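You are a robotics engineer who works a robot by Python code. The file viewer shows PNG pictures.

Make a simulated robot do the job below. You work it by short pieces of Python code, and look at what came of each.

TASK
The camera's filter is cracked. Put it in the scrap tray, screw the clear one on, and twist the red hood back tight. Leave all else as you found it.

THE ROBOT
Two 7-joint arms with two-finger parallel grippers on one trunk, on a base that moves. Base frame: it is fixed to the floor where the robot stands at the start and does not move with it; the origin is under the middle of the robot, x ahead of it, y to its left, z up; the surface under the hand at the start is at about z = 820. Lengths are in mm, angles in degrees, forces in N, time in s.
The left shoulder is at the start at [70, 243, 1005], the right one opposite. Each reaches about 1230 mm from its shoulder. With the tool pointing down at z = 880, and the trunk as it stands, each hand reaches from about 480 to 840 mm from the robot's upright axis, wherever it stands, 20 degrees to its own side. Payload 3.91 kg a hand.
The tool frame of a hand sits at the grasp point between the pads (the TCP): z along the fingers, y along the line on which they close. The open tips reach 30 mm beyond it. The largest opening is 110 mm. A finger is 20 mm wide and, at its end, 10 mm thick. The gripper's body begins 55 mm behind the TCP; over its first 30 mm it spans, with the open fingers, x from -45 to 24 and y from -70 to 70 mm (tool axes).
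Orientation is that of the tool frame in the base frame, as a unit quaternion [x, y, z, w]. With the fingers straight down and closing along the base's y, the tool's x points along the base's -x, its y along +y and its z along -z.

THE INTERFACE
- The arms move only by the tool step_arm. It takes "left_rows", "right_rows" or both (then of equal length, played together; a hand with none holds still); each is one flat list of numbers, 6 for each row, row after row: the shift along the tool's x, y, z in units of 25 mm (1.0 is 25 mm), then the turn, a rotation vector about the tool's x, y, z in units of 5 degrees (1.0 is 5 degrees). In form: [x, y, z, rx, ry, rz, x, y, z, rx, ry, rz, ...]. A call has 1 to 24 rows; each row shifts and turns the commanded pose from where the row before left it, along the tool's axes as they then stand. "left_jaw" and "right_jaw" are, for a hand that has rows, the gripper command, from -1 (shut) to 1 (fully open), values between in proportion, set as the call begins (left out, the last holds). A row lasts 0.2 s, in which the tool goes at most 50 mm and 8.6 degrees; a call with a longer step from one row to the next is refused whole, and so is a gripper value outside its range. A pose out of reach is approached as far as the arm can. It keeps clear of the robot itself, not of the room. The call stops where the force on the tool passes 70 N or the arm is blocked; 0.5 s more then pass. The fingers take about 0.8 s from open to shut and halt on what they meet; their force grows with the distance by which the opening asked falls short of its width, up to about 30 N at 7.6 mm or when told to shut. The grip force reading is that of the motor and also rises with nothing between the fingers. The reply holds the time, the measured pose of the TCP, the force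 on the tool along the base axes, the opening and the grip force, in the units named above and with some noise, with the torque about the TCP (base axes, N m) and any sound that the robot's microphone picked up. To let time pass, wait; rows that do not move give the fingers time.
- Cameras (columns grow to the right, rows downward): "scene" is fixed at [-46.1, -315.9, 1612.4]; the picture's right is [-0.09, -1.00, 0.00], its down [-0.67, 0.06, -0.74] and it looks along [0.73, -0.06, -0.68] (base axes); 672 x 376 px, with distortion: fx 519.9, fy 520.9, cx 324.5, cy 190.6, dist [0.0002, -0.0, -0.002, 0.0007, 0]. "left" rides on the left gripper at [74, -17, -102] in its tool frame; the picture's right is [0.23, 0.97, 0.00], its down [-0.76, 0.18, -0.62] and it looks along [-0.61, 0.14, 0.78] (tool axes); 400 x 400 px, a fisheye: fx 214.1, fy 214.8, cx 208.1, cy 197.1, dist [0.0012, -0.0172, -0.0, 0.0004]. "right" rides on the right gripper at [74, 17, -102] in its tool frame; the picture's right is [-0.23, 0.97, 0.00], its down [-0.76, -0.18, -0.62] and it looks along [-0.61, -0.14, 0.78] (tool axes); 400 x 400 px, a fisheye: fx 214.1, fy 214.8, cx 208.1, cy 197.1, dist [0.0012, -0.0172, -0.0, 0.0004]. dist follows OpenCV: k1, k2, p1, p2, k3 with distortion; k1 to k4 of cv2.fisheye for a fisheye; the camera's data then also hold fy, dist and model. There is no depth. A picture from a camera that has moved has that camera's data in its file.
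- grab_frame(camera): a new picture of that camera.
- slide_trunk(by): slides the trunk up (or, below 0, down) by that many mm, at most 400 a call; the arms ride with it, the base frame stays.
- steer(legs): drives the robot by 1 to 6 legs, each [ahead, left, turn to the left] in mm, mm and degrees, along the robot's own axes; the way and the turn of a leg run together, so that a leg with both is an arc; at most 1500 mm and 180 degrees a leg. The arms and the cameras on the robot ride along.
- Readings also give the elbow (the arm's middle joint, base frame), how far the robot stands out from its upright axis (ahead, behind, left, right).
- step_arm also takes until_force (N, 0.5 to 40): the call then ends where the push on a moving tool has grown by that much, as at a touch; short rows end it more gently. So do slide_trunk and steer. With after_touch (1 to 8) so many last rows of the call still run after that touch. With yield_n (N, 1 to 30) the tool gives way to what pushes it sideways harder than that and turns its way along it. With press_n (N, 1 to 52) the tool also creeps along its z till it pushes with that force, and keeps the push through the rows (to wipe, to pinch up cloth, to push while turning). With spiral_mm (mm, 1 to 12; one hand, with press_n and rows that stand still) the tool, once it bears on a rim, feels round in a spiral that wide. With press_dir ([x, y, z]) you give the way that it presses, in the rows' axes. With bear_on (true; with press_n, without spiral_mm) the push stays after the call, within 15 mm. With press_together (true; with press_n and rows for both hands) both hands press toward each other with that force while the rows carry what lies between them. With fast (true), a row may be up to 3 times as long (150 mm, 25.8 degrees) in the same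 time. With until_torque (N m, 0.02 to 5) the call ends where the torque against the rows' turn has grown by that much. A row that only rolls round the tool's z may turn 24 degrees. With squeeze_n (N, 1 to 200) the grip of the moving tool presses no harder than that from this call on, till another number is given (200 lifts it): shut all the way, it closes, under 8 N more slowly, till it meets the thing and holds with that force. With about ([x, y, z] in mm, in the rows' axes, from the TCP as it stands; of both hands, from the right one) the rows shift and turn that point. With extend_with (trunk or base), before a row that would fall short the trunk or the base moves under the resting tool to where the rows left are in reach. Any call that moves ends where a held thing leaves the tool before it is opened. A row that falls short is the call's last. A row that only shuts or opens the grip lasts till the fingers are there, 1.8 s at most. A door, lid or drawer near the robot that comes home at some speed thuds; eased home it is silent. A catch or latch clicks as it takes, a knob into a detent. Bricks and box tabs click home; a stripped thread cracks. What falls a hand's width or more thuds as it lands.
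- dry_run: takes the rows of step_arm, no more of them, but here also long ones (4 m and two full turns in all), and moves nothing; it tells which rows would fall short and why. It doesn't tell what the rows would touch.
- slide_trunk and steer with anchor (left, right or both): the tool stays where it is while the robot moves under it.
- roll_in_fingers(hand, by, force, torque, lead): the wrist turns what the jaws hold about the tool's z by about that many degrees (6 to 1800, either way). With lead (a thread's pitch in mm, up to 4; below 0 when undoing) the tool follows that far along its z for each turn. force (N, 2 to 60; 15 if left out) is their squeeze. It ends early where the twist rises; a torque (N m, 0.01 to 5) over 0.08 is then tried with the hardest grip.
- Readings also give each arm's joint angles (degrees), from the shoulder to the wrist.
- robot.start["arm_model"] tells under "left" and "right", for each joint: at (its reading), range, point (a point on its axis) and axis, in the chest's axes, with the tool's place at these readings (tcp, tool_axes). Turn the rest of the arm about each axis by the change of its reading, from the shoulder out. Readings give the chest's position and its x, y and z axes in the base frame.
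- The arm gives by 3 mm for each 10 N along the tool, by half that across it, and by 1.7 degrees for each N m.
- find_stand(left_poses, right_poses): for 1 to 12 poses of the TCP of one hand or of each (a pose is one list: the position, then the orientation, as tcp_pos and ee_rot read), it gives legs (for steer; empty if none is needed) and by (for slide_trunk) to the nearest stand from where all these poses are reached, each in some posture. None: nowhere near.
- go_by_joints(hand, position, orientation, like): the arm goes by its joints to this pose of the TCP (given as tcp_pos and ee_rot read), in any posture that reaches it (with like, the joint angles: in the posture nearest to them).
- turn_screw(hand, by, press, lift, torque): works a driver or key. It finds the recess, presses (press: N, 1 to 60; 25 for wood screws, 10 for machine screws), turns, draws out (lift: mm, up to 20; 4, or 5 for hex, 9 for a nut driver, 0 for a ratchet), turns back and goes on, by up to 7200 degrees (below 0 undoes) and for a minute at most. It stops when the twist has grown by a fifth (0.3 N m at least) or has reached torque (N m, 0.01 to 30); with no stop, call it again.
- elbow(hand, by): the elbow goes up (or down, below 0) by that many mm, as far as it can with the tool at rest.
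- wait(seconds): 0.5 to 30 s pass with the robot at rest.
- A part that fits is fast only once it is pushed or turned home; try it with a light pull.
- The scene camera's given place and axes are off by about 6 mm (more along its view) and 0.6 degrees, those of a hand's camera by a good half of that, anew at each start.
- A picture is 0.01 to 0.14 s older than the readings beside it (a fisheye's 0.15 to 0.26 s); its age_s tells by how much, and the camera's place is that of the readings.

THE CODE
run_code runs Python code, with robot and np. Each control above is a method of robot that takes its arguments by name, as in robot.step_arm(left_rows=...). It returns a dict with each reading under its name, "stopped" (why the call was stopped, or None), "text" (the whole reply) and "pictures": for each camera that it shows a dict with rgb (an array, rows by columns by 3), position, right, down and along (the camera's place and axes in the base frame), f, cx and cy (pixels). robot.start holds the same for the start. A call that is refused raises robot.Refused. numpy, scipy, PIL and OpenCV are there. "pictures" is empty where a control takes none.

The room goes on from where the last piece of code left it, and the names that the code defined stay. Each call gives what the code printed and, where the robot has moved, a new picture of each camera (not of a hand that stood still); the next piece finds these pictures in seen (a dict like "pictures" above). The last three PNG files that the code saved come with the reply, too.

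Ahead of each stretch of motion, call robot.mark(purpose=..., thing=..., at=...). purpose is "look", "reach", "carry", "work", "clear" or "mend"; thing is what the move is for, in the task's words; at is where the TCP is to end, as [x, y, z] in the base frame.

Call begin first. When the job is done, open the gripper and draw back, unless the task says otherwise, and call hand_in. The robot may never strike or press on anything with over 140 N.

Request:
begin()

```text
The code runs in /workdir/runs/start0.
t: 0.0
left_tcp_pos: [717.6, -108.8, 1139.0]
left_ee_rot: [0.0, 1.0, 0.001, -0.001]
left_force: [0.3, 0.0, 0.5]
left_ft_torque: [-0.03, 0.01, 0.0]
left_opening: 110.1
left_grip_force: 0.0
left_joint angles: [100.7, 13.2, -67.3, 88.6, -79.5, 114.7, -100.3]
left_elbow: [593.4, 333.1, 1118.0]
right_tcp_pos: [498.2, -547.4, 1085.1]
right_ee_rot: [0.0, 1.0, 0.001, 0.0]
right_force: [-0.2, -0.5, 1.0]
right_ft_torque: [0.0, 0.01, -0.02]
right_opening: 110.0
right_grip_force: 0.0
right_joint angles: [19.7, 111.5, 0.1, 120.1, 117.8, -96.7, 28.1]
right_elbow: [37.3, -746.0, 1203.8]
trunk travel left (down, up): [-450.0, 490.0]
robot x, y, heading: [-1.0, -2.1, 0.1]
stands out: [770.0, 270.0, 417.0, 847.0]
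chest position: [8.1, -3.8, 1004.5]
chest axes: [[1.0, 0.0, -0.0075], [0.0, 1.0, 0.0043], [0.0075, -0.0043, 1.0]]
at 0 s; pictures: scene, right, left
```

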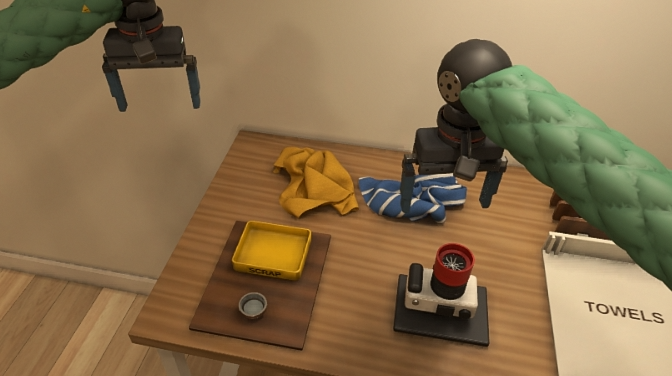

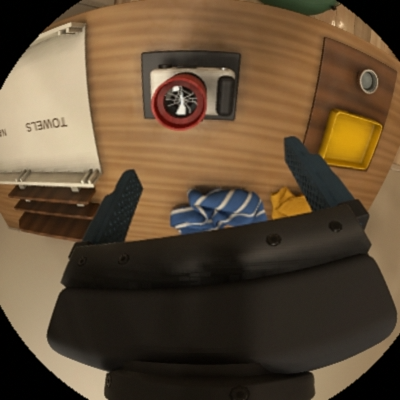

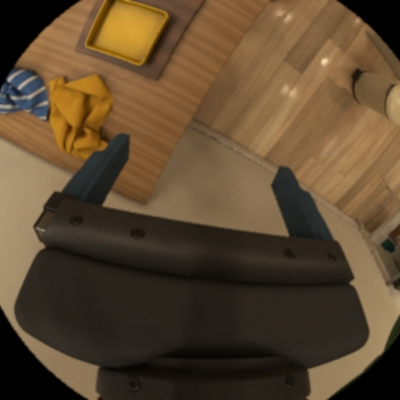

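```python
import cv2, json
from PIL import Image
print(robot.start.keys())
for k,p in robot.start['pictures'].items():
    print(k,{a:(b if a!='rgb' else b.shape) for a,b in p.items()})
print(robot.start['arm_model'])
def crop(p,box,s,name):
    im=Image.fromarray(p['rgb'] if isinstance(p,dict) else p).crop(box)
    im=im.resize((im.width*s,im.height*s),Image.LANCZOS); im.save(name)
P=robot.start['pictures']
crop(P['scene'],(380,225,510,355),7,'a.png')
crop(P['scene'],(180,205,340,360),6,'b.png')
crop(P['right'],(130,35,255,150),8,'c.png')
```

```text
dict_keys(['stopped', 'text', 't', 'left_tcp_pos', 'left_ee_rot', 'left_force', 'left_ft_torque', 'left_opening', 'left_grip_force', 'left_joint angles', 'left_elbow', 'right_tcp_pos', 'right_ee_rot', 'right_force', 'right_ft_torque', 'right_opening', 'right_grip_force', 'right_joint angles', 'right_elbow', 'trunk travel left (down, up)', 'robot x, y, heading', 'stands out', 'chest position', 'chest axes', 'pictures', 'arm_model'])
scene {'position': array([ -46.1, -315.9, 1612.4]), 'right': array([-0.0855, -0.9963,  0.    ]), 'down': array([-0.6745,  0.0579, -0.736 ]), 'along': array([ 0.7333, -0.0629, -0.677 ]), 'f': 519.9, 'cx': 324.5, 'cy': 190.6, 'fy': 520.9, 'dist': array([ 0.0002, -0.    , -0.002 ,  0.0007,  0.    ]), 'model': 'radial', 'age_s': 0.033, 'rgb': (376, 672, 3)}
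right {'position': array([ 425.2, -530.1, 1186.1]), 'right': array([2.276e-01, 9.737e-01, 9.000e-04]), 'down': array([ 0.7623, -0.1788,  0.6221]), 'along': array([ 0.6059, -0.1409, -0.7829]), 'f': 214.1, 'cx': 208.1, 'cy': 197.1, 'fy': 214.8, 'dist': array([ 0.0012, -0.0172, -0.    ,  0.0004]), 'model': 'fisheye', 'age_s': 0.208, 'rgb': (400, 400, 3)}
left {'position': array([ 645.2, -126.8, 1241.4]), 'right': array([-0.2282,  0.9736,  0.    ]), 'down': array([0.7615, 0.1785, 0.6232]), 'along': array([ 0.6067,  0.1422, -0.7821]), 'f': 214.1, 'cx': 208.1, 'cy': 197.1, 'fy': 214.8, 'dist': array([ 0.0012, -0.0172, -0.    ,  0.0004]), 'model': 'fisheye', 'age_s': 0.237, 'rgb': (400, 400, 3)}
{'left': {'at': [100.69, 13.23, -67.33, 88.61, -79.55, 114.73, -100.26], 'range': [[-66.0, 170.0], [-23.0, 147.0], [-147.0, 147.0], [2.0, 144.0], [-164.0, 164.0], [-115.0, 115.0], [-172.0, 172.0]], 'point': [[62.4, 160.2, 0.5], [62.4, 246.8, 0.2], [217.4, 284.0, 30.5], [583.9, 337.7, 116.9], [644.2, 204.7, 191.7], [697.1, -97.6, 336.6], [697.9, -98.0, 281.6]], 'axis': [[0.0, -1.0, 0.0043], [-0.1929, 0.0042, 0.9812], [-0.9552, -0.2296, -0.1868], [0.2645, -0.3789, -0.8868], [-0.156, 0.8906, -0.4271], [0.9839, 0.1784, 0.0127], [-0.0142, 0.0073, 0.9999]], 'slides': [False, False, False, False, False, False, False], 'tcp': [699.8, -99.0, 146.7], 'tool_axes': [[-0.9999, -0.0002, -0.0142], [-0.0001, 1.0, -0.0073], [0.0142, -0.0073, -0.9999]]}, 'right': {'at': [19.71, 111.47, 0.14, 120.1, 117.8, -96.7, 28.07], 'range': [[-66.0, 170.0], [-23.0, 147.0], [-147.0, 147.0], [2.0, 144.0], [-164.0, 164.0], [-115.0, 115.0], [-172.0, 172.0]], 'point': [[62.4, -151.6, 1.9], [62.4, -238.2, 2.2], [41.9, -389.0, 58.6], [29.0, -740.6, 203.1], [182.2, -695.6, 240.7], [479.1, -536.7, 283.3], [479.9, -537.2, 228.3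]], 'axis': [[0.0, -1.0, 0.0043], [-0.9388, -0.0014, -0.3444], [-0.1261, -0.9291, 0.3476], [-0.3228, 0.3697, 0.8713], [0.8747, 0.4681, 0.1255], [0.4702, -0.8824, 0.0134], [0.0141, -0.0077, -0.9999]], 'slides': [False, False, False, False, False, False, False], 'tcp': [481.8, -538.2, 93.3], 'tool_axes': [[-0.9999, 0.0002, -0.0141], [0.0003, 1.0, -0.0077], [0.0141, -0.0077, -0.9999]]}}
at 0 s; pictures: a.png, b.png, c.png
```

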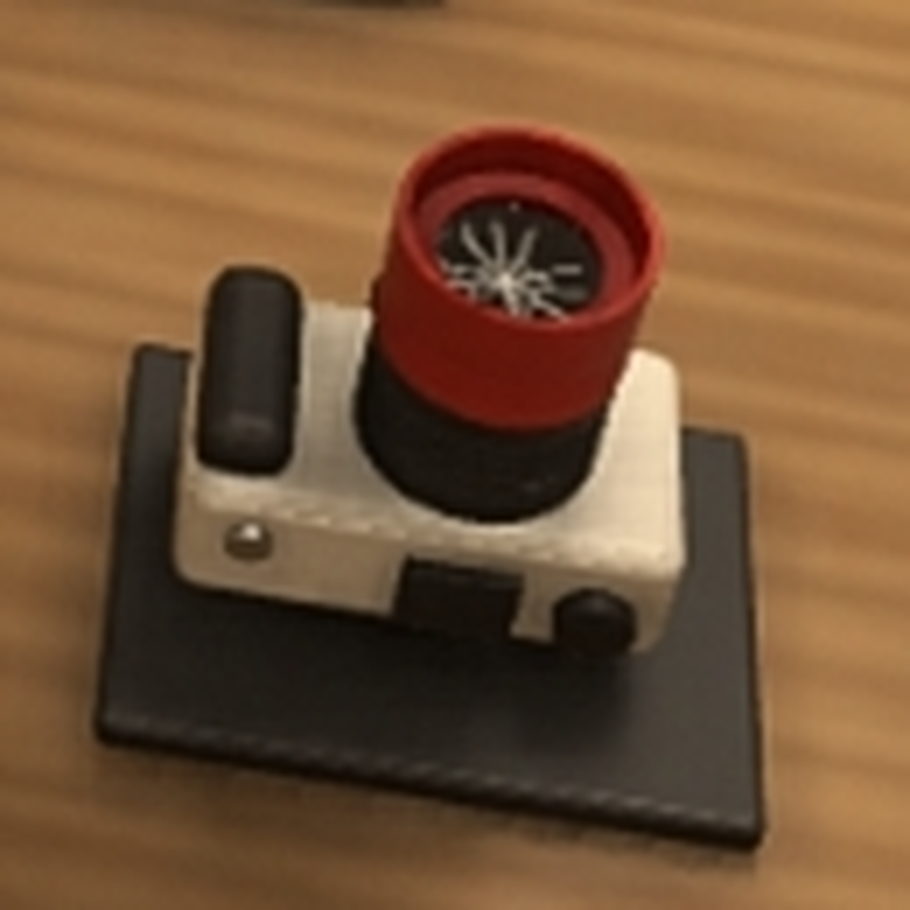

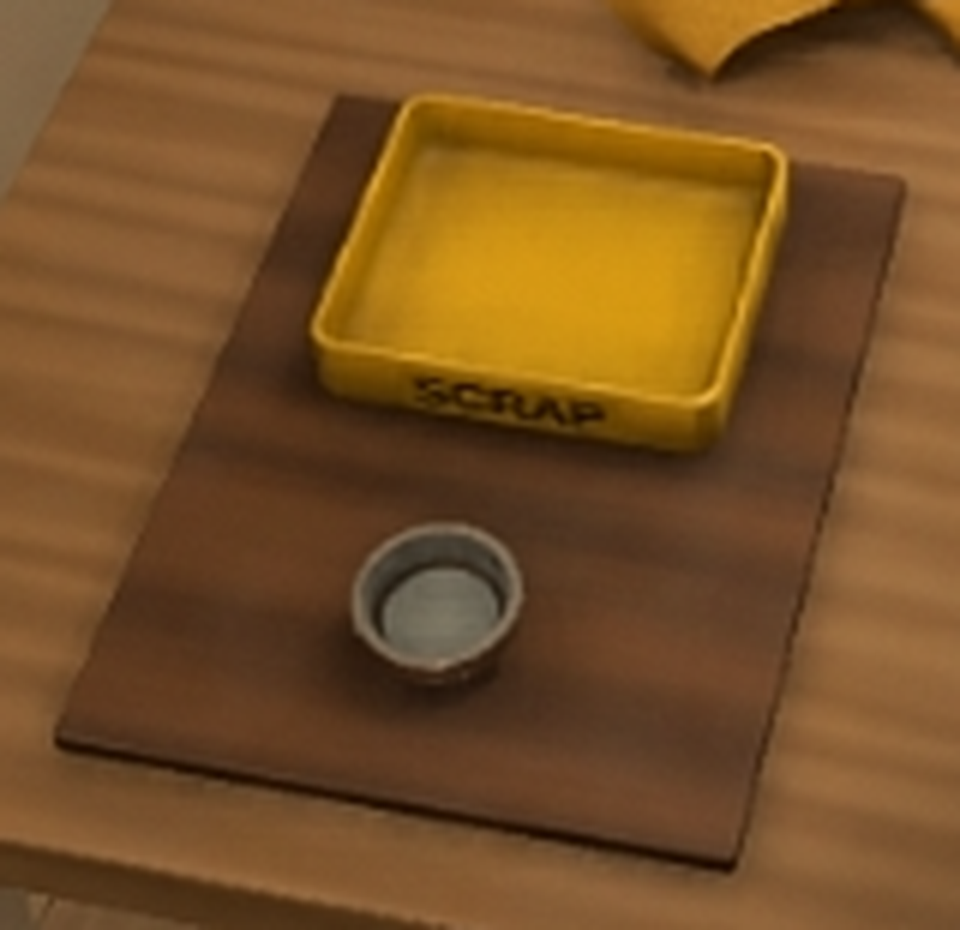

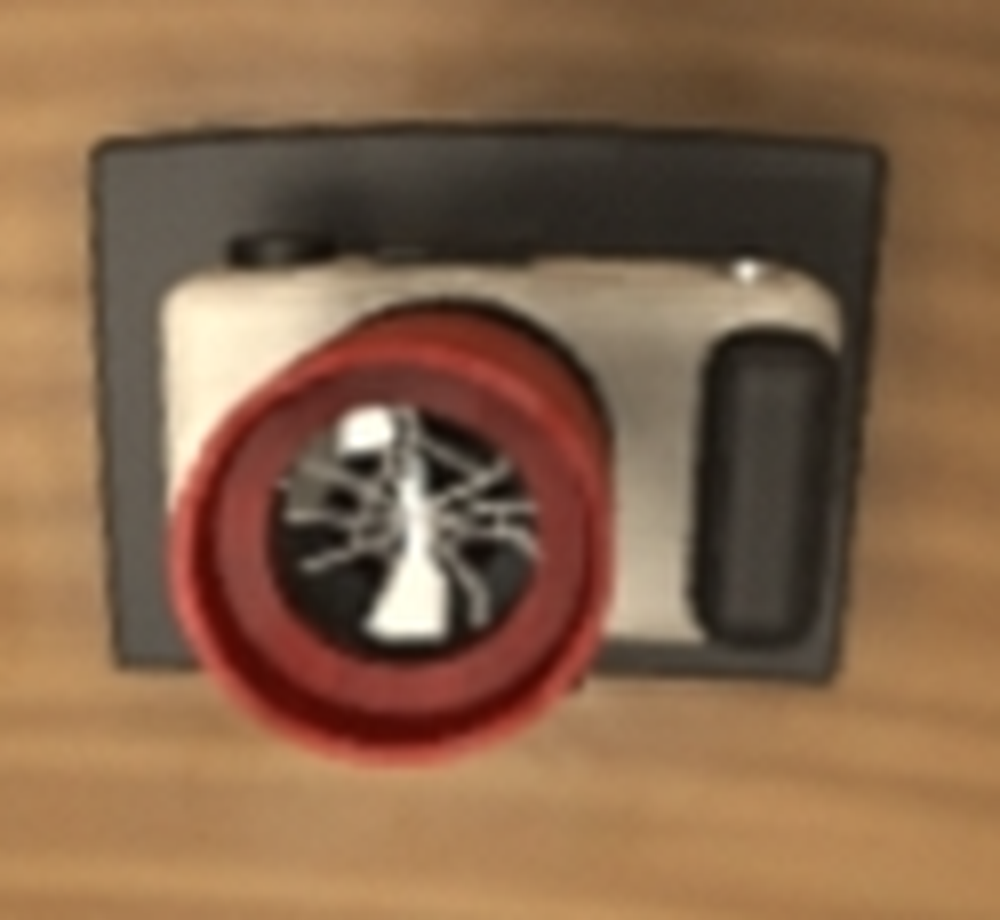

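```python
from scipy.spatial.transform import Rotation as Rot
from scipy.optimize import least_squares
def axes(p): return np.array([p['right'],p['down'],p['along']],float)
def Kof(p): return np.array([[p['f'],0,p['cx']],[0,p['fy'],p['cy']],[0,0,1.]])
def proj(p,X):
    X=np.atleast_2d(np.array(X,float)); c=(X-p['position'])@axes(p).T
    if p['model']=='fisheye':
        r=np.hypot(c[:,0],c[:,1]); th=np.arctan2(r,c[:,2]); k=p['dist']
        td=th*(1+k[0]*th**2+k[1]*th**4+k[2]*th**6+k[3]*th**8)
        s=td/np.maximum(r,1e-9)
        return np.c_[p['f']*c[:,0]*s+p['cx'],p['fy']*c[:,1]*s+p['cy']]
    u,_=cv2.projectPoints(c.reshape(-1,1,3),np.zeros(3),np.zeros(3),Kof(p),np.array(p['dist'],float))
    return u.reshape(-1,2)
def ray(p,uv):
    uv=np.atleast_2d(np.array(uv,float))
    if p['model']=='fisheye':
        x=(uv[:,0]-p['cx'])/p['f']; y=(uv[:,1]-p['cy'])/p['fy']; td=np.hypot(x,y); th=td.copy(); k=p['dist']
        for i in range(20):
            f=th*(1+k[0]*th**2+k[1]*th**4+k[2]*th**6+k[3]*th**8)-td
            d=1+3*k[0]*th**2+5*k[1]*th**4+7*k[2]*th**6+9*k[3]*th**8
            th=th-f/d
        s=np.sin(th)/np.maximum(td,1e-9); c=np.c_[x*s,y*s,np.cos(th)]
    else:
        n=cv2.undistortPoints(uv.reshape(-1,1,2),Kof(p),np.array(p['dist'],float)).reshape(-1,2)
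        c=np.c_[n,np.ones(len(n))]; c/=np.linalg.norm(c,axis=1)[:,None]
    return c@axes(p)
def onz(p,uv,z):
    d=ray(p,uv); t=(z-p['position'][2])/d[:,2]; return p['position']+d*t[:,None]
def tri(obs):
    A=np.zeros((3,3)); b=np.zeros(3)
    for p,uv in obs:
        d=ray(p,uv)[0]; M=np.eye(3)-np.outer(d,d); A+=M; b+=M@p['position']
    X=np.linalg.solve(A,b)
    return X,[float(np.linalg.norm(np.cross(X-p['position'],ray(p,uv)[0]))) for p,uv in obs]
def grab(cam,n=6):
    ims=[];pos=[]
    for i in range(n):
        r=robot.grab_frame(camera=cam); p=r['pictures'][cam]; ims.append(p['rgb'].astype(float)); pos.append(p['position'])
    p=dict(p); p['rgb']=np.clip(np.mean(ims,0)+.5,0,255).astype(np.uint8); p['position']=np.mean(pos,0); return p
S0=grab('scene'); R0=grab('right'); L0=grab('left')
def cpt(box,s,x,y): return (box[0]+(x+.5)/s-.5, box[1]+(y+.5)/s-.5)
a=lambda x,y: cpt((380,225),7,x,y); b=lambda x,y: cpt((180,205),6,x,y); c=lambda x,y: cpt((130,35),8,x,y)
print('hood top',tri([(S0,a(530,230)),(R0,c(390,550))]))
print('crack',tri([(S0,a(507,280)),(R0,c(412,520))]))
print('mat near left',tri([(S0,a(98,728)),(R0,c(882,152))]))
print('mat near right',tri([(S0,a(762,832)),(R0,c(95,150))]))
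print('mat far left',tri([(S0,a(137,347)),(R0,c(833,682))]))
print('mat far right',tri([(S0,a(745,435)),(R0,c(115,665))]))
print('button',tri([(S0,a(247,540)),(R0,c(750,270))]))
print('filter',tri([(S0,b(438,595)),(R0,(369.5,81))]))
crop(R0,(295,25,400,185),6,'a.png'); crop(L0,(0,0,210,170),5,'b.png'); crop(S0,(0,0,672,376),2,'c.png')
```

```text
hood top (array([ 466.42481899, -567.98716064,  979.60813049]), [1.0592629731096446, 1.0590194198038936])
crack (array([ 467.10594959, -566.81148248,  961.12511913]), [1.8115388554104468, 1.8113276754710037])
mat near left (array([ 436.73788477, -479.18422789,  833.87560996]), [3.1921652473616184, 3.1920328914069196])
mat near right (array([ 394.37219632, -628.44260678,  837.97092214]), [0.34720767929894475, 0.346171981336503])
mat far left (array([ 545.18261948, -509.94099388,  841.10437562]), [4.314635829247025, 4.314293380427921])
mat far right (array([ 498.38776856, -654.47023136,  852.10785264]), [0.3282147129451303, 0.3259915839368689])
button (array([ 451.39512279, -512.60807063,  887.8101796 ]), [2.740502176287156, 2.740338923248776])
filter (array([ 495.83054973, -238.27766442,  847.0747246 ]), [4.757391034353702, 4.757216591382671])
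at 0 s; pictures: a.png, b.png, c.png
```

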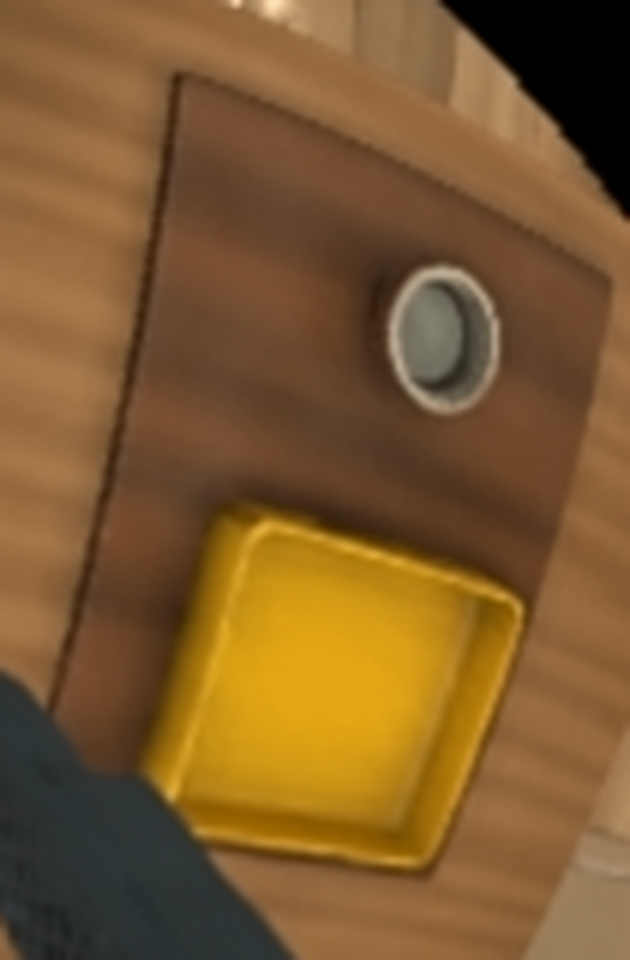

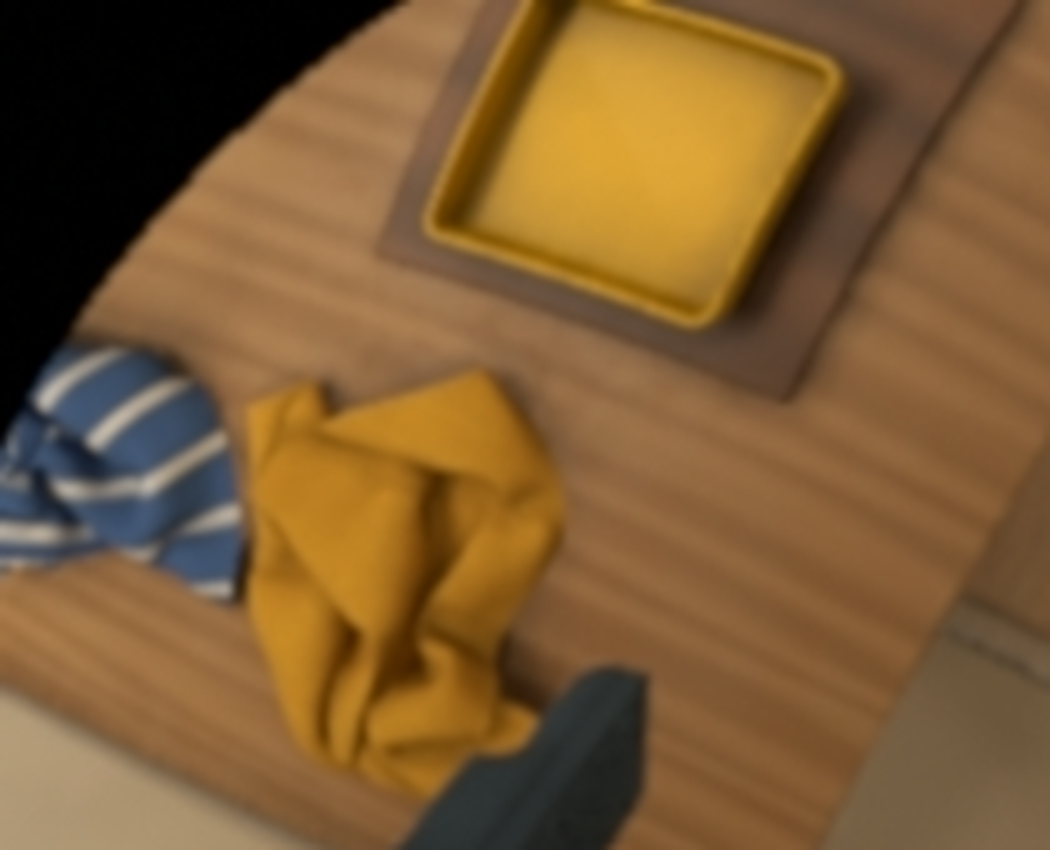

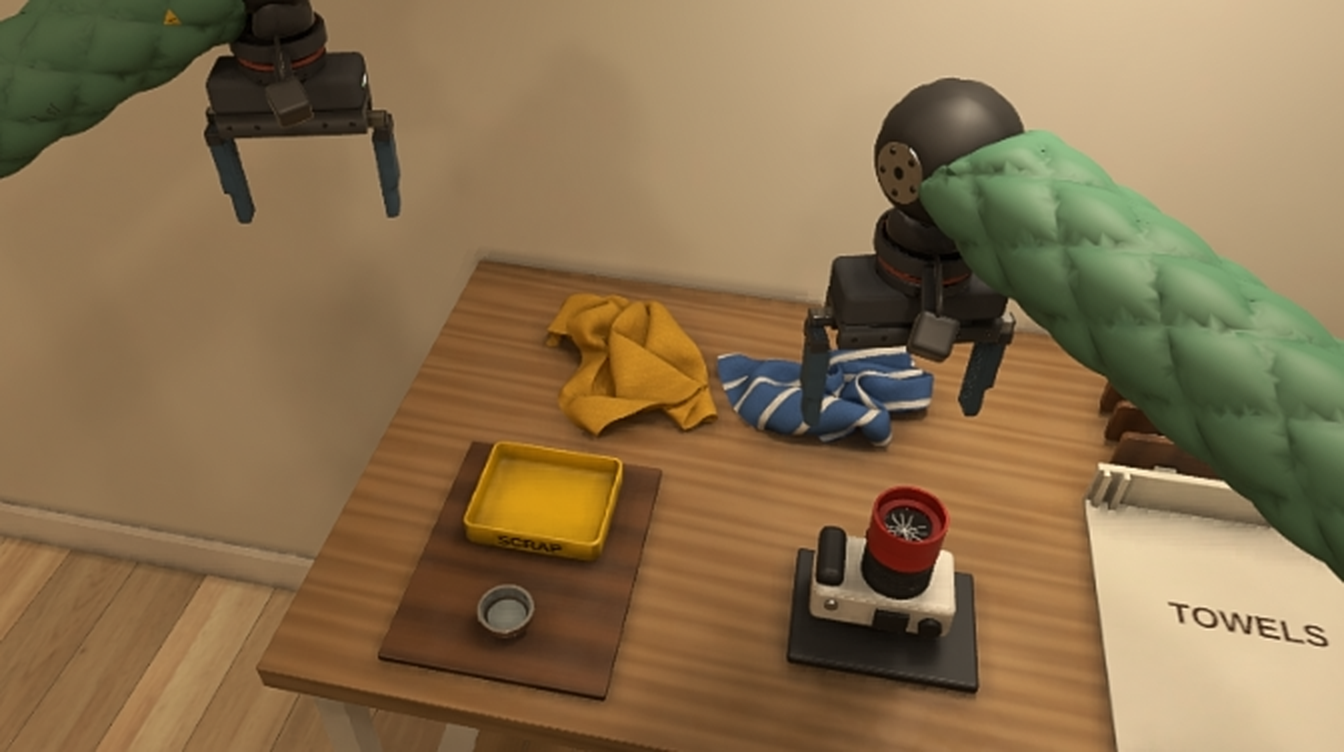

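```python
def Rq(q): return Rot.from_quat(q).as_matrix()
st=robot.start
def draw(p,box,s,name,sets=(),gam=1.0):
    im=Image.fromarray(p['rgb']).crop(box); im=np.array(im.resize((im.width*s,im.height*s),Image.BICUBIC))
    if gam!=1: im=(255*(im/255.)**gam).astype(np.uint8)
    for X,col in sets:
        X=np.atleast_2d(X); U=proj(p,X) if X.shape[1]==3 else X
        for u in U:
            if np.all(np.abs(u)<5000): cv2.circle(im,(int(round((u[0]-box[0]+.5)*s-.5)),int(round((u[1]-box[1]+.5)*s-.5))),2 if len(U)<30 else 1,col,-1)
    if name: Image.fromarray(im).save(name)
    return im
def tips(pos,q,op=110):
    return np.array([[x,sy*(op/2+t),30] for sy in(-1,1) for x in(-10,10) for t in (0,10)])@Rq(q).T+pos
draw(S0,(390,130,520,220),8,'a.png',[(tips(st['right_tcp_pos'],st['right_ee_rot']),(0,255,0))],.7)
draw(S0,(90,30,220,120),8,'b.png',[(tips(st['left_tcp_pos'],st['left_ee_rot']),(0,255,0))],.7)
_=draw(R0,(70,120,380,260),4,'c.png',[(tips(st['right_tcp_pos'],st['right_ee_rot']),(0,255,0))],.6)
```

```text
at 0 s; pictures: a.png, b.png, c.png
```

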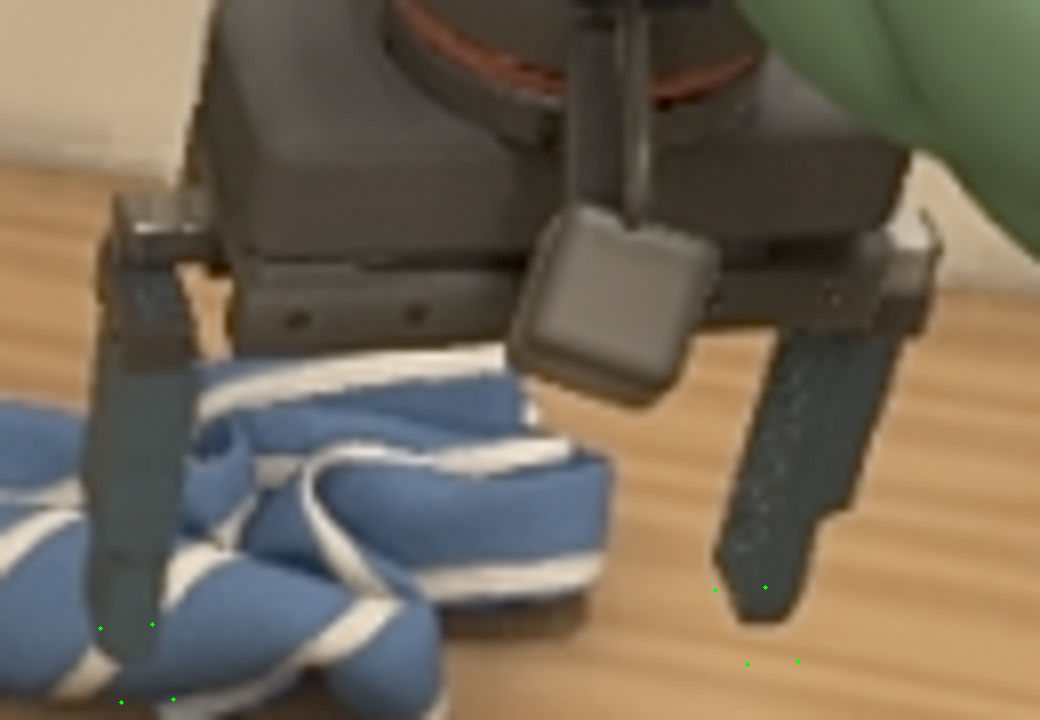

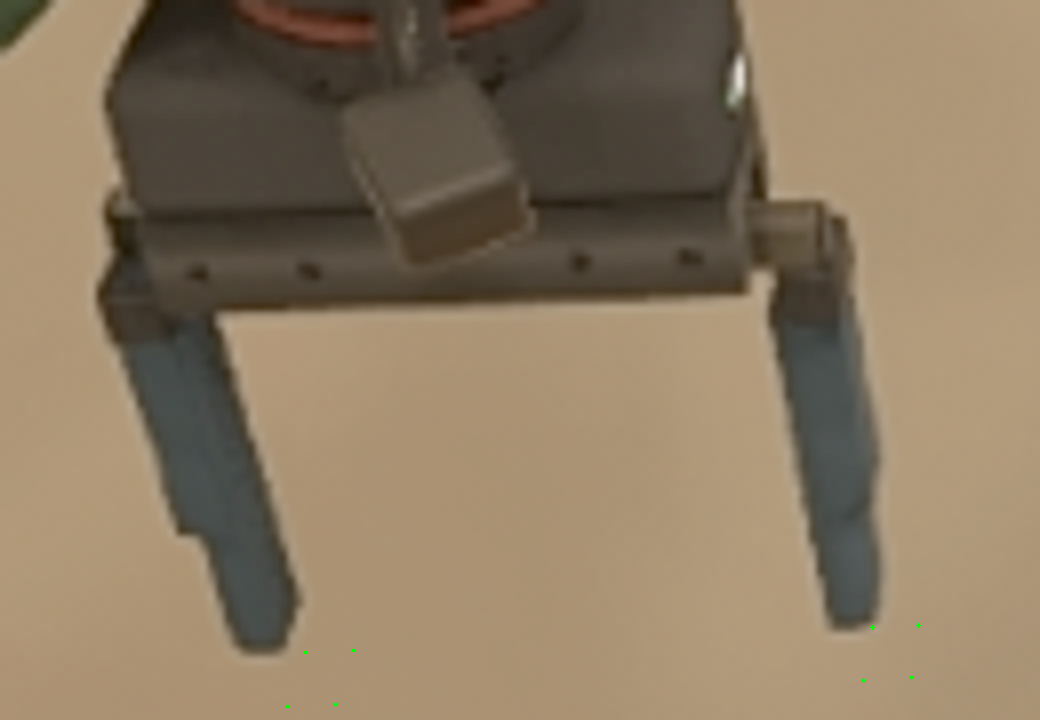

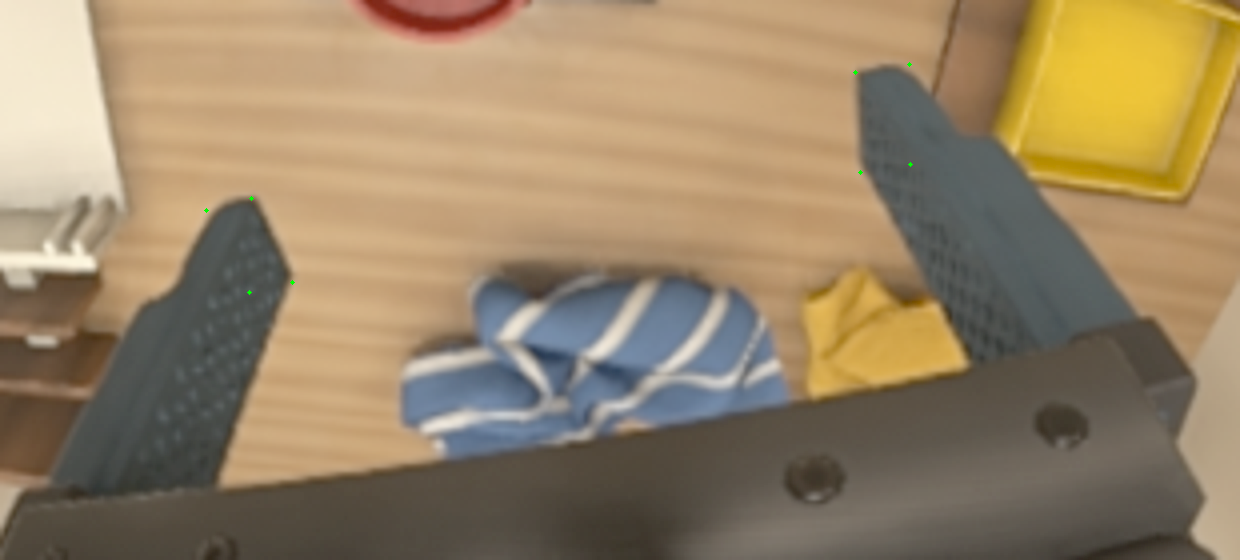

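```python
_=draw(L0,(50,110,350,250),4,'a.png',[(tips(st['left_tcp_pos'],st['left_ee_rot']),(0,255,0))],.6)
_=draw(S0,(380,225,510,355),8,'b.png',[],.6)
_=draw(R0,(130,35,255,150),8,'c.png',[],.6)
```

```text
at 0 s; pictures: a.png, b.png, c.png
```

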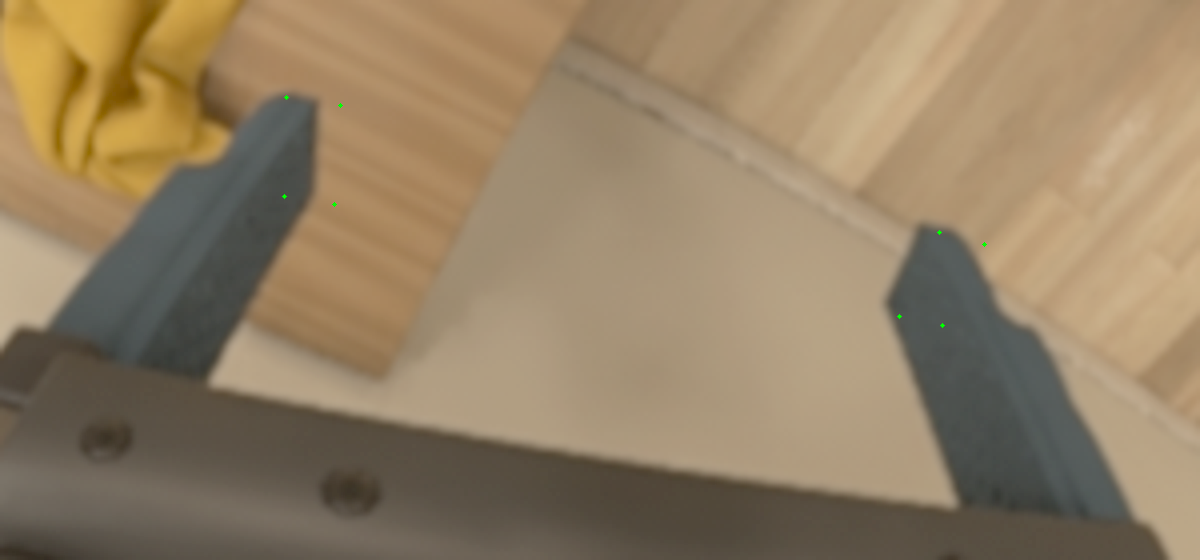

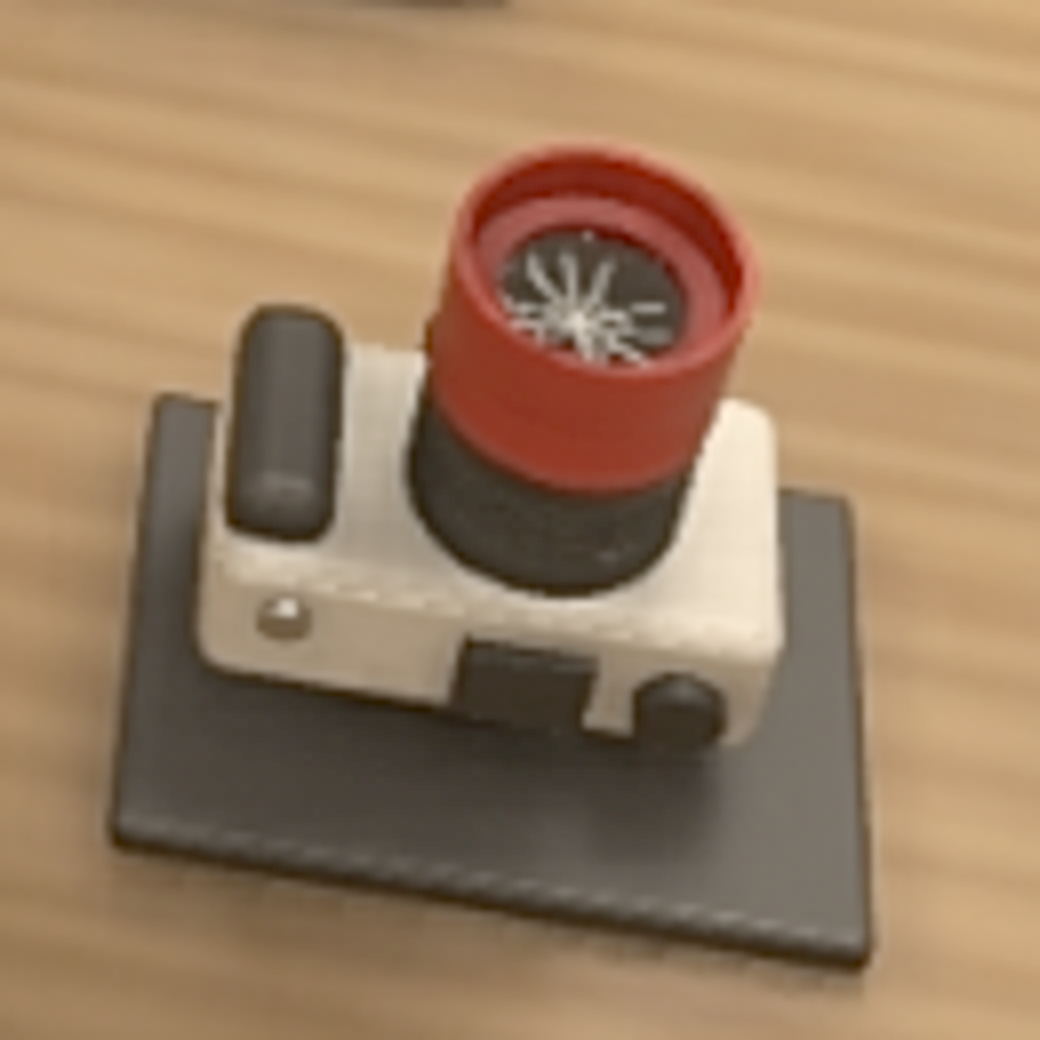

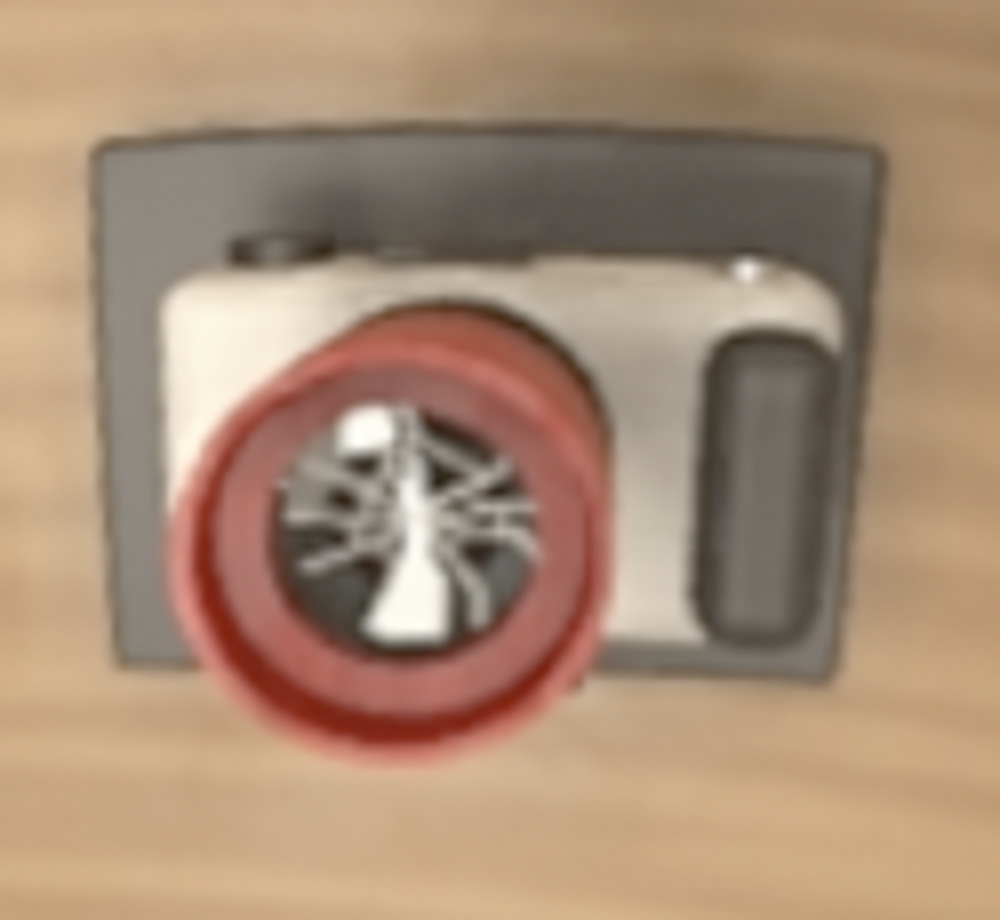

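```python
def corr(p,v):
    q=dict(p); A=axes(p); q['position']=p['position']+np.array(v[:3])@A
    A2=Rot.from_rotvec(np.radians(v[3:6])).as_matrix()@A
    q['right'],q['down'],q['along']=A2; return q
def T2W(pos,q,x): return np.array(x,float)@Rq(q).T+np.array(pos)
rp,rq,lp,lq=[np.array(st[k]) for k in('right_tcp_pos','right_ee_rot','left_tcp_pos','left_ee_rot')]
sa=lambda x,y: cpt((390,130),8,x,y); sb=lambda x,y: cpt((90,30),8,x,y); rc=lambda x,y: cpt((70,120),4,x,y); lc=lambda x,y: cpt((50,110),4,x,y)
s8=lambda x,y: cpt((380,225),8,x,y); r6=lambda x,y: cpt((295,25),6,x,y); l5=lambda x,y: cpt((0,0),5,x,y); s2=lambda x,y: cpt((0,0),2,x,y)
known=[('S',T2W(rp,rq,[10,-59.5,30]),sa(762,623)),('S',T2W(rp,rq,[10,59.5,30]),sa(128,664)),('S',T2W(rp,rq,[-10,-55,30]),sa(713,556)),
       ('S',T2W(lp,lq,[10,59.5,30]),sb(260,655)),('S',T2W(lp,lq,[10,-59.5,30]),sb(853,630)),('S',T2W(lp,lq,[-10,55,30]),sb(301,603)),
       ('R',T2W(rp,rq,[10,55,30]),rc(856,73)),('R',T2W(rp,rq,[-10,55,30]),rc(862,170)),('R',T2W(rp,rq,[10,-55,30]),rc(253,198)),('R',T2W(rp,rq,[-10,-55,30]),rc(292,278)),
       ('L',T2W(lp,lq,[10,-55,30]),lc(319,101)),('L',T2W(lp,lq,[-10,-55,30]),lc(314,193)),('L',T2W(lp,lq,[10,55,30]),lc(920,223)),('L',T2W(lp,lq,[-10,55,30]),lc(885,302))]
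pts={'crack':[('S',s8(577,320)),('R',c(412,520))],
 'matNL':[('S',s8(110,825)),('R',c(886,147))],'matNR':[('S',s8(872,946)),('R',c(91,147))],
 'matFL':[('S',s8(153,395)),('R',c(836,686))],'matFR':[('S',s8(850,493)),('R',c(112,669))],
 'button':[('S',s8(284,615)),('R',c(750,268))],
 'filter':[('S',b(438,595)),('R',r6(444,339))],
 'bNR':[('S',b(737,862)),('R',r6(178,72))],'bNL':[('S',b(55,738)),('R',r6(613,281))],
 'bFR':[('S',b(906,180)),('L',l5(377,254))],'bFL':[('S',b(336,95)),('L',l5(790,400))],
 'tFL':[('S',b(414,98)),('L',l5(706,320)),('R',r6(428,864))],'tFR':[('S',b(780,150)),('L',l5(430,229))],
 'tNL':[('S',b(317,338)),('L',l5(838,68)),('R',r6(519,606))],'tNR':[('S',b(715,399)),('R',r6(254,524))],
 'tableFL':[('S',s2(480,261)),('L',lc(386,378))],
 'ytip':[('S',b(712,76)),('L',l5(484,370))]}
cams={'S':S0,'R':R0,'L':L0}; names=list(pts)
x0=np.r_[np.zeros(18),np.concatenate([tri([(cams[k],u) for k,u in pts[n]])[0] for n in names])]
def res(x):
    C={k:corr(cams[k],x[6*i:6*i+6]) for i,k in enumerate('SRL')}; r=[]
    for k,X,u in known: r+=list((proj(C[k],X)[0]-u)/0.7)
    Xs=dict(zip(names,x[18:].reshape(-1,3)))
    for n in names:
        for k,u in pts[n]: r+=list((proj(C[k],Xs[n])[0]-u)/0.5)
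    for g in (['matNL','matNR','matFL','matFR'],['bNR','bNL','bFR','bFL'],['tFL','tFR','tNL','tNR']):
        z=np.array([Xs[n][2] for n in g]); r+=list((z-z.mean())/0.5)
    r+=list(x[:3]/5)+list(x[3:6]/.5)+list(x[6:9]/2.5)+list(x[9:12]/.3)+list(x[12:15]/2.5)+list(x[15:18]/.3)
    return np.array(r)
o=least_squares(res,x0,loss='soft_l1'); np.set_printoptions(precision=2,suppress=True,linewidth=150)
print(o.x[:18].reshape(3,6)); print(np.round(res(o.x),1))
for n,X in zip(names,o.x[18:].reshape(-1,3)): print(n,X)
CV={k:o.x[6*i:6*i+6] for i,k in enumerate('SRL')}
Sc,Rc,Lc=[corr(cams[k],CV[k]) for k in 'SRL']
print('hood',tri([(Sc,s8(605,260)),(Rc,c(390,555))]))
```

```text
[[ 0.84  0.3  11.33  0.53 -0.29  0.01]
 [-0.84  0.08 -0.35  0.12 -0.19 -0.07]
 [ 3.33  1.26  0.39  0.19 -0.09 -0.22]]
[-0.3  0.3  0.8 -0.1 -1.5 -0.7  0.4 -0.1 -1.7 -0.2  0.3 -0.6 -0.2 -0.8 -0.6  0.1 -0.1 -0.6  0.5  0.9  0.  -1.4  0.3  1.3  0.5 -0.9 -1.2  1.3  0.5
  0.1  0.4  0.   0.   0.2  0.   0.2 -0.7 -0.  -0.8 -0.   0.3 -0.5  0.3 -0.4 -0.1  0.6 -0.   0.5 -0.3 -0.1 -0.3 -0.1  0.1  0.2  0.2  0.2  0.3 -0.2
  0.4 -0.3 -0.1  0.  -0.2  0.1 -0.1 -0.2 -0.1 -0.2  0.3  0.7  0.2  0.5  0.1  0.   0.   0.4 -0.1 -0.6 -0.3 -0.1 -0.4 -0.1  0.2  0.3 -0.1 -0.2  0.7
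  0.5 -0.1  0.9 -0.1  0.7 -0.1  0.1 -0.1  0.1  0.5 -0.5  0.7 -0.3  0.1 -0.  -0.1  0.1 -0.2  0.1 -0.1  0.2  0.1 -0.1 -0.2  0.2  0.2  0.1  2.3  1.1
 -0.6  0.  -0.3  0.  -0.1  0.4 -0.6 -0.2  1.3  0.5  0.2  0.6 -0.3 -0.7]
crack [ 469.64 -570.86  947.42]
matNL [ 435.16 -480.21  829.97]
matNR [ 393.25 -632.15  829.92]
matFL [ 548.   -511.82  829.88]
matFR [ 505.3  -664.03  829.99]
button [ 450.88 -514.67  880.15]
filter [ 493.31 -242.7   845.88]
bNR [ 413.51 -324.06  824.47]
bNL [ 469.07 -132.02  824.58]
bFR [ 661.31 -395.1   824.51]
bFL [ 715.66 -203.63  824.65]
tFL [ 684.57 -233.48  854.11]
tFR [ 651.26 -352.26  853.98]
tNL [ 584.87 -205.48  853.95]
tNR [ 550.1  -325.89  854.12]
tableFL [1038.15 -201.69  817.01]
ytip [ 712.6  -333.35  827.54]
hood (array([ 469.71, -572.33,  966.15]), [0.4220337040544519, 0.4214543841798679])
at 0 s; pictures: none, as the robot has not moved
```

```python
def circ(cx,cy,z,r,n=90):
    t=np.linspace(0,2*np.pi,n,endpoint=False); return np.c_[cx+r*np.cos(t),cy+r*np.sin(t),np.full(n,z)]
H=(469.7,-572.3)
th=np.radians(-15.5); eu=np.array([np.cos(th),np.sin(th),0]); ev=np.array([-np.sin(th),np.cos(th),0])
def loc(X): X=np.atleast_2d(X)-[H[0],H[1],0]; return np.c_[X@eu,X@ev,X[:,2]]
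for n,(u,v) in {'gripN':(s8(282,485),c(775,365)),'gripF':(s8(295,320),c(765,620)),'bodyNR':(s8(778,640),c(168,290)),'dial':(s8(680,718),c(283,235)),'vfL':(s8(463,648),c(535,245)),'tab':(s8(430,330),c(580,685))}.items():
    X,e=tri([(Sc,u),(Rc,v)]); print(n,X,loc(X),e)
sets=[(circ(*H,966,30),(0,255,0)),(circ(*H,930,30),(0,255,255)),(circ(*H,890,30),(255,255,0)),(circ(*H,954,18),(0,0,255))]
_=draw(Sc,(380,225,510,355),8,'a.png',sets,.6)
_=draw(Rc,(130,35,255,150),8,'b.png',sets,.6)
F=(493.3,-242.7)
sets=[(circ(*F,846,24),(0,255,0)),(circ(*F,824.5,21),(0,255,255))]
i1=draw(Sc,(230,282,276,332),14,None,sets,.6); i2=draw(Rc,(346,56,392,106),14,None,sets,.6)
Image.fromarray(np.hstack([i1,i2])).save('c.png')
```

```text
gripN [ 465.7  -514.99  904.46] [[-19.17  54.15 904.46]] [0.3017258958600098, 0.3010469468454931]
gripF [ 507.61 -526.06  905.71] [[ 24.18  54.69 905.71]] [0.530069628553501, 0.5294013917355441]
bodyNR [ 427.84 -609.49  892.38] [[-30.4  -47.02 892.38]] [0.7686503032773099, 0.768206394558497]
dial [ 424.75 -592.24  871.48] [[-37.99 -31.22 871.48]] [0.7948193473031681, 0.7944159783139823]
vfL [ 438.57 -549.12  881.83] [[-36.2   14.02 881.83]] [0.3197829049781225, 0.31907911196333655]
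tab [ 518.58 -561.03  884.88] [[ 44.09  23.92 884.88]] [0.6922296144399277, 0.6915067607051212]
at 0 s; pictures: a.png, b.png, c.png
```

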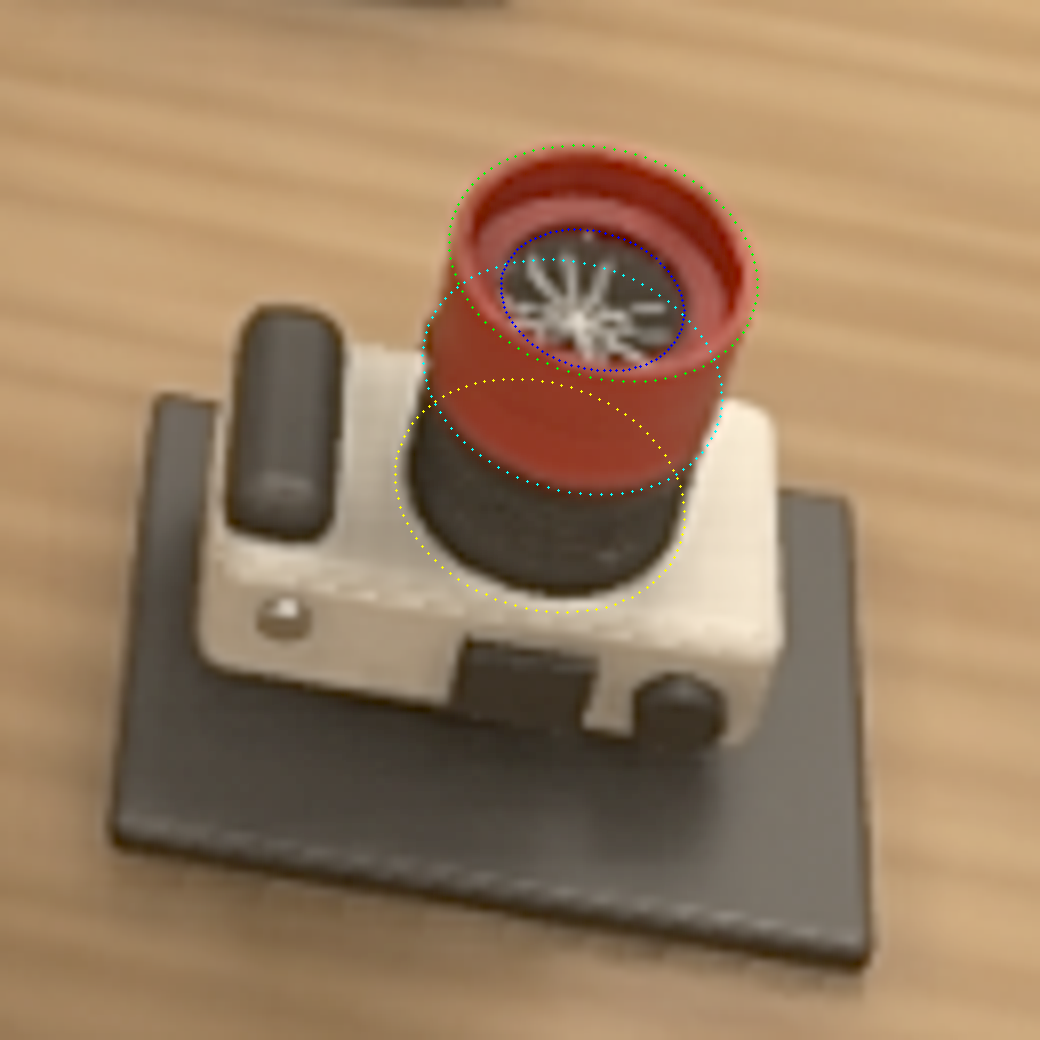

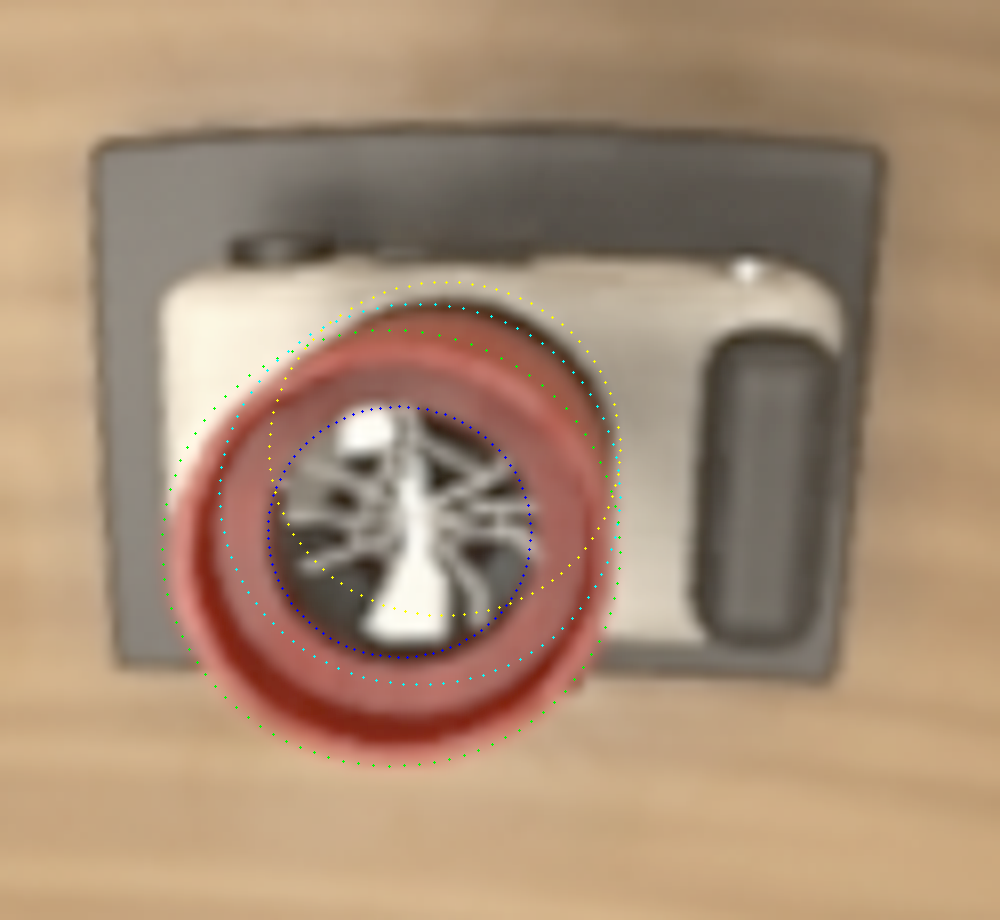

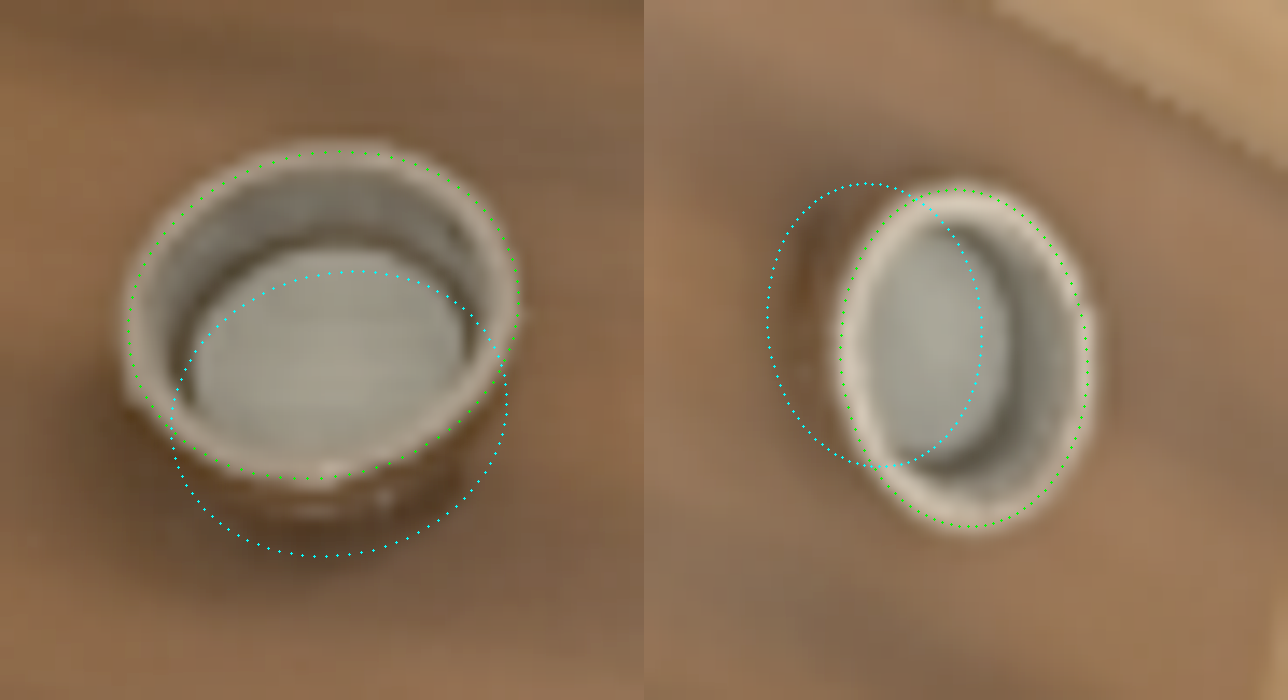

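```python
def W(u,v,z): return np.array([H[0],H[1],0])+u*eu+v*ev+np.array([0,0,z])
def onu(p,uv,u):
    d=ray(p,uv)[0]; t=(u-(p['position']-W(0,0,0))@eu)/(d@eu); return loc(p['position']+t*d)[0]
for q in [(205,655),(330,685),(440,706),(610,735),(745,740),(330,585),(700,650)]: print(q,onu(Sc,s8(*q),-32))
for q in [(168,290),(165,400),(640,262),(640,645),(840,320)]: print(q,loc(onz(Rc,c(*q),893)))
S1=corr(grab('scene',16),CV['S'])
_=draw(S1,(385,280,500,355),10,'a.png',[],.4)
```

```text
(205, 655) [-32.    64.48 859.62]
(330, 685) [-32.    37.7  855.78]
(440, 706) [-32.    14.47 854.32]
(610, 735) [-32.   -21.02 853.31]
(745, 740) [-32.   -47.74 858.86]
(330, 585) [-32.    42.21 890.55]
(700, 650) [-32.   -33.17 887.44]
(168, 290) [[-30.45 -46.08 893.  ]]
(165, 400) [[-10.89 -47.25 893.  ]]
(640, 262) [[-34.39  31.9  893.  ]]
(640, 645) [[ 33.75  34.91 893.  ]]
(840, 320) [[-26.53  65.08 893.  ]]
at 0 s; pictures: a.png
```

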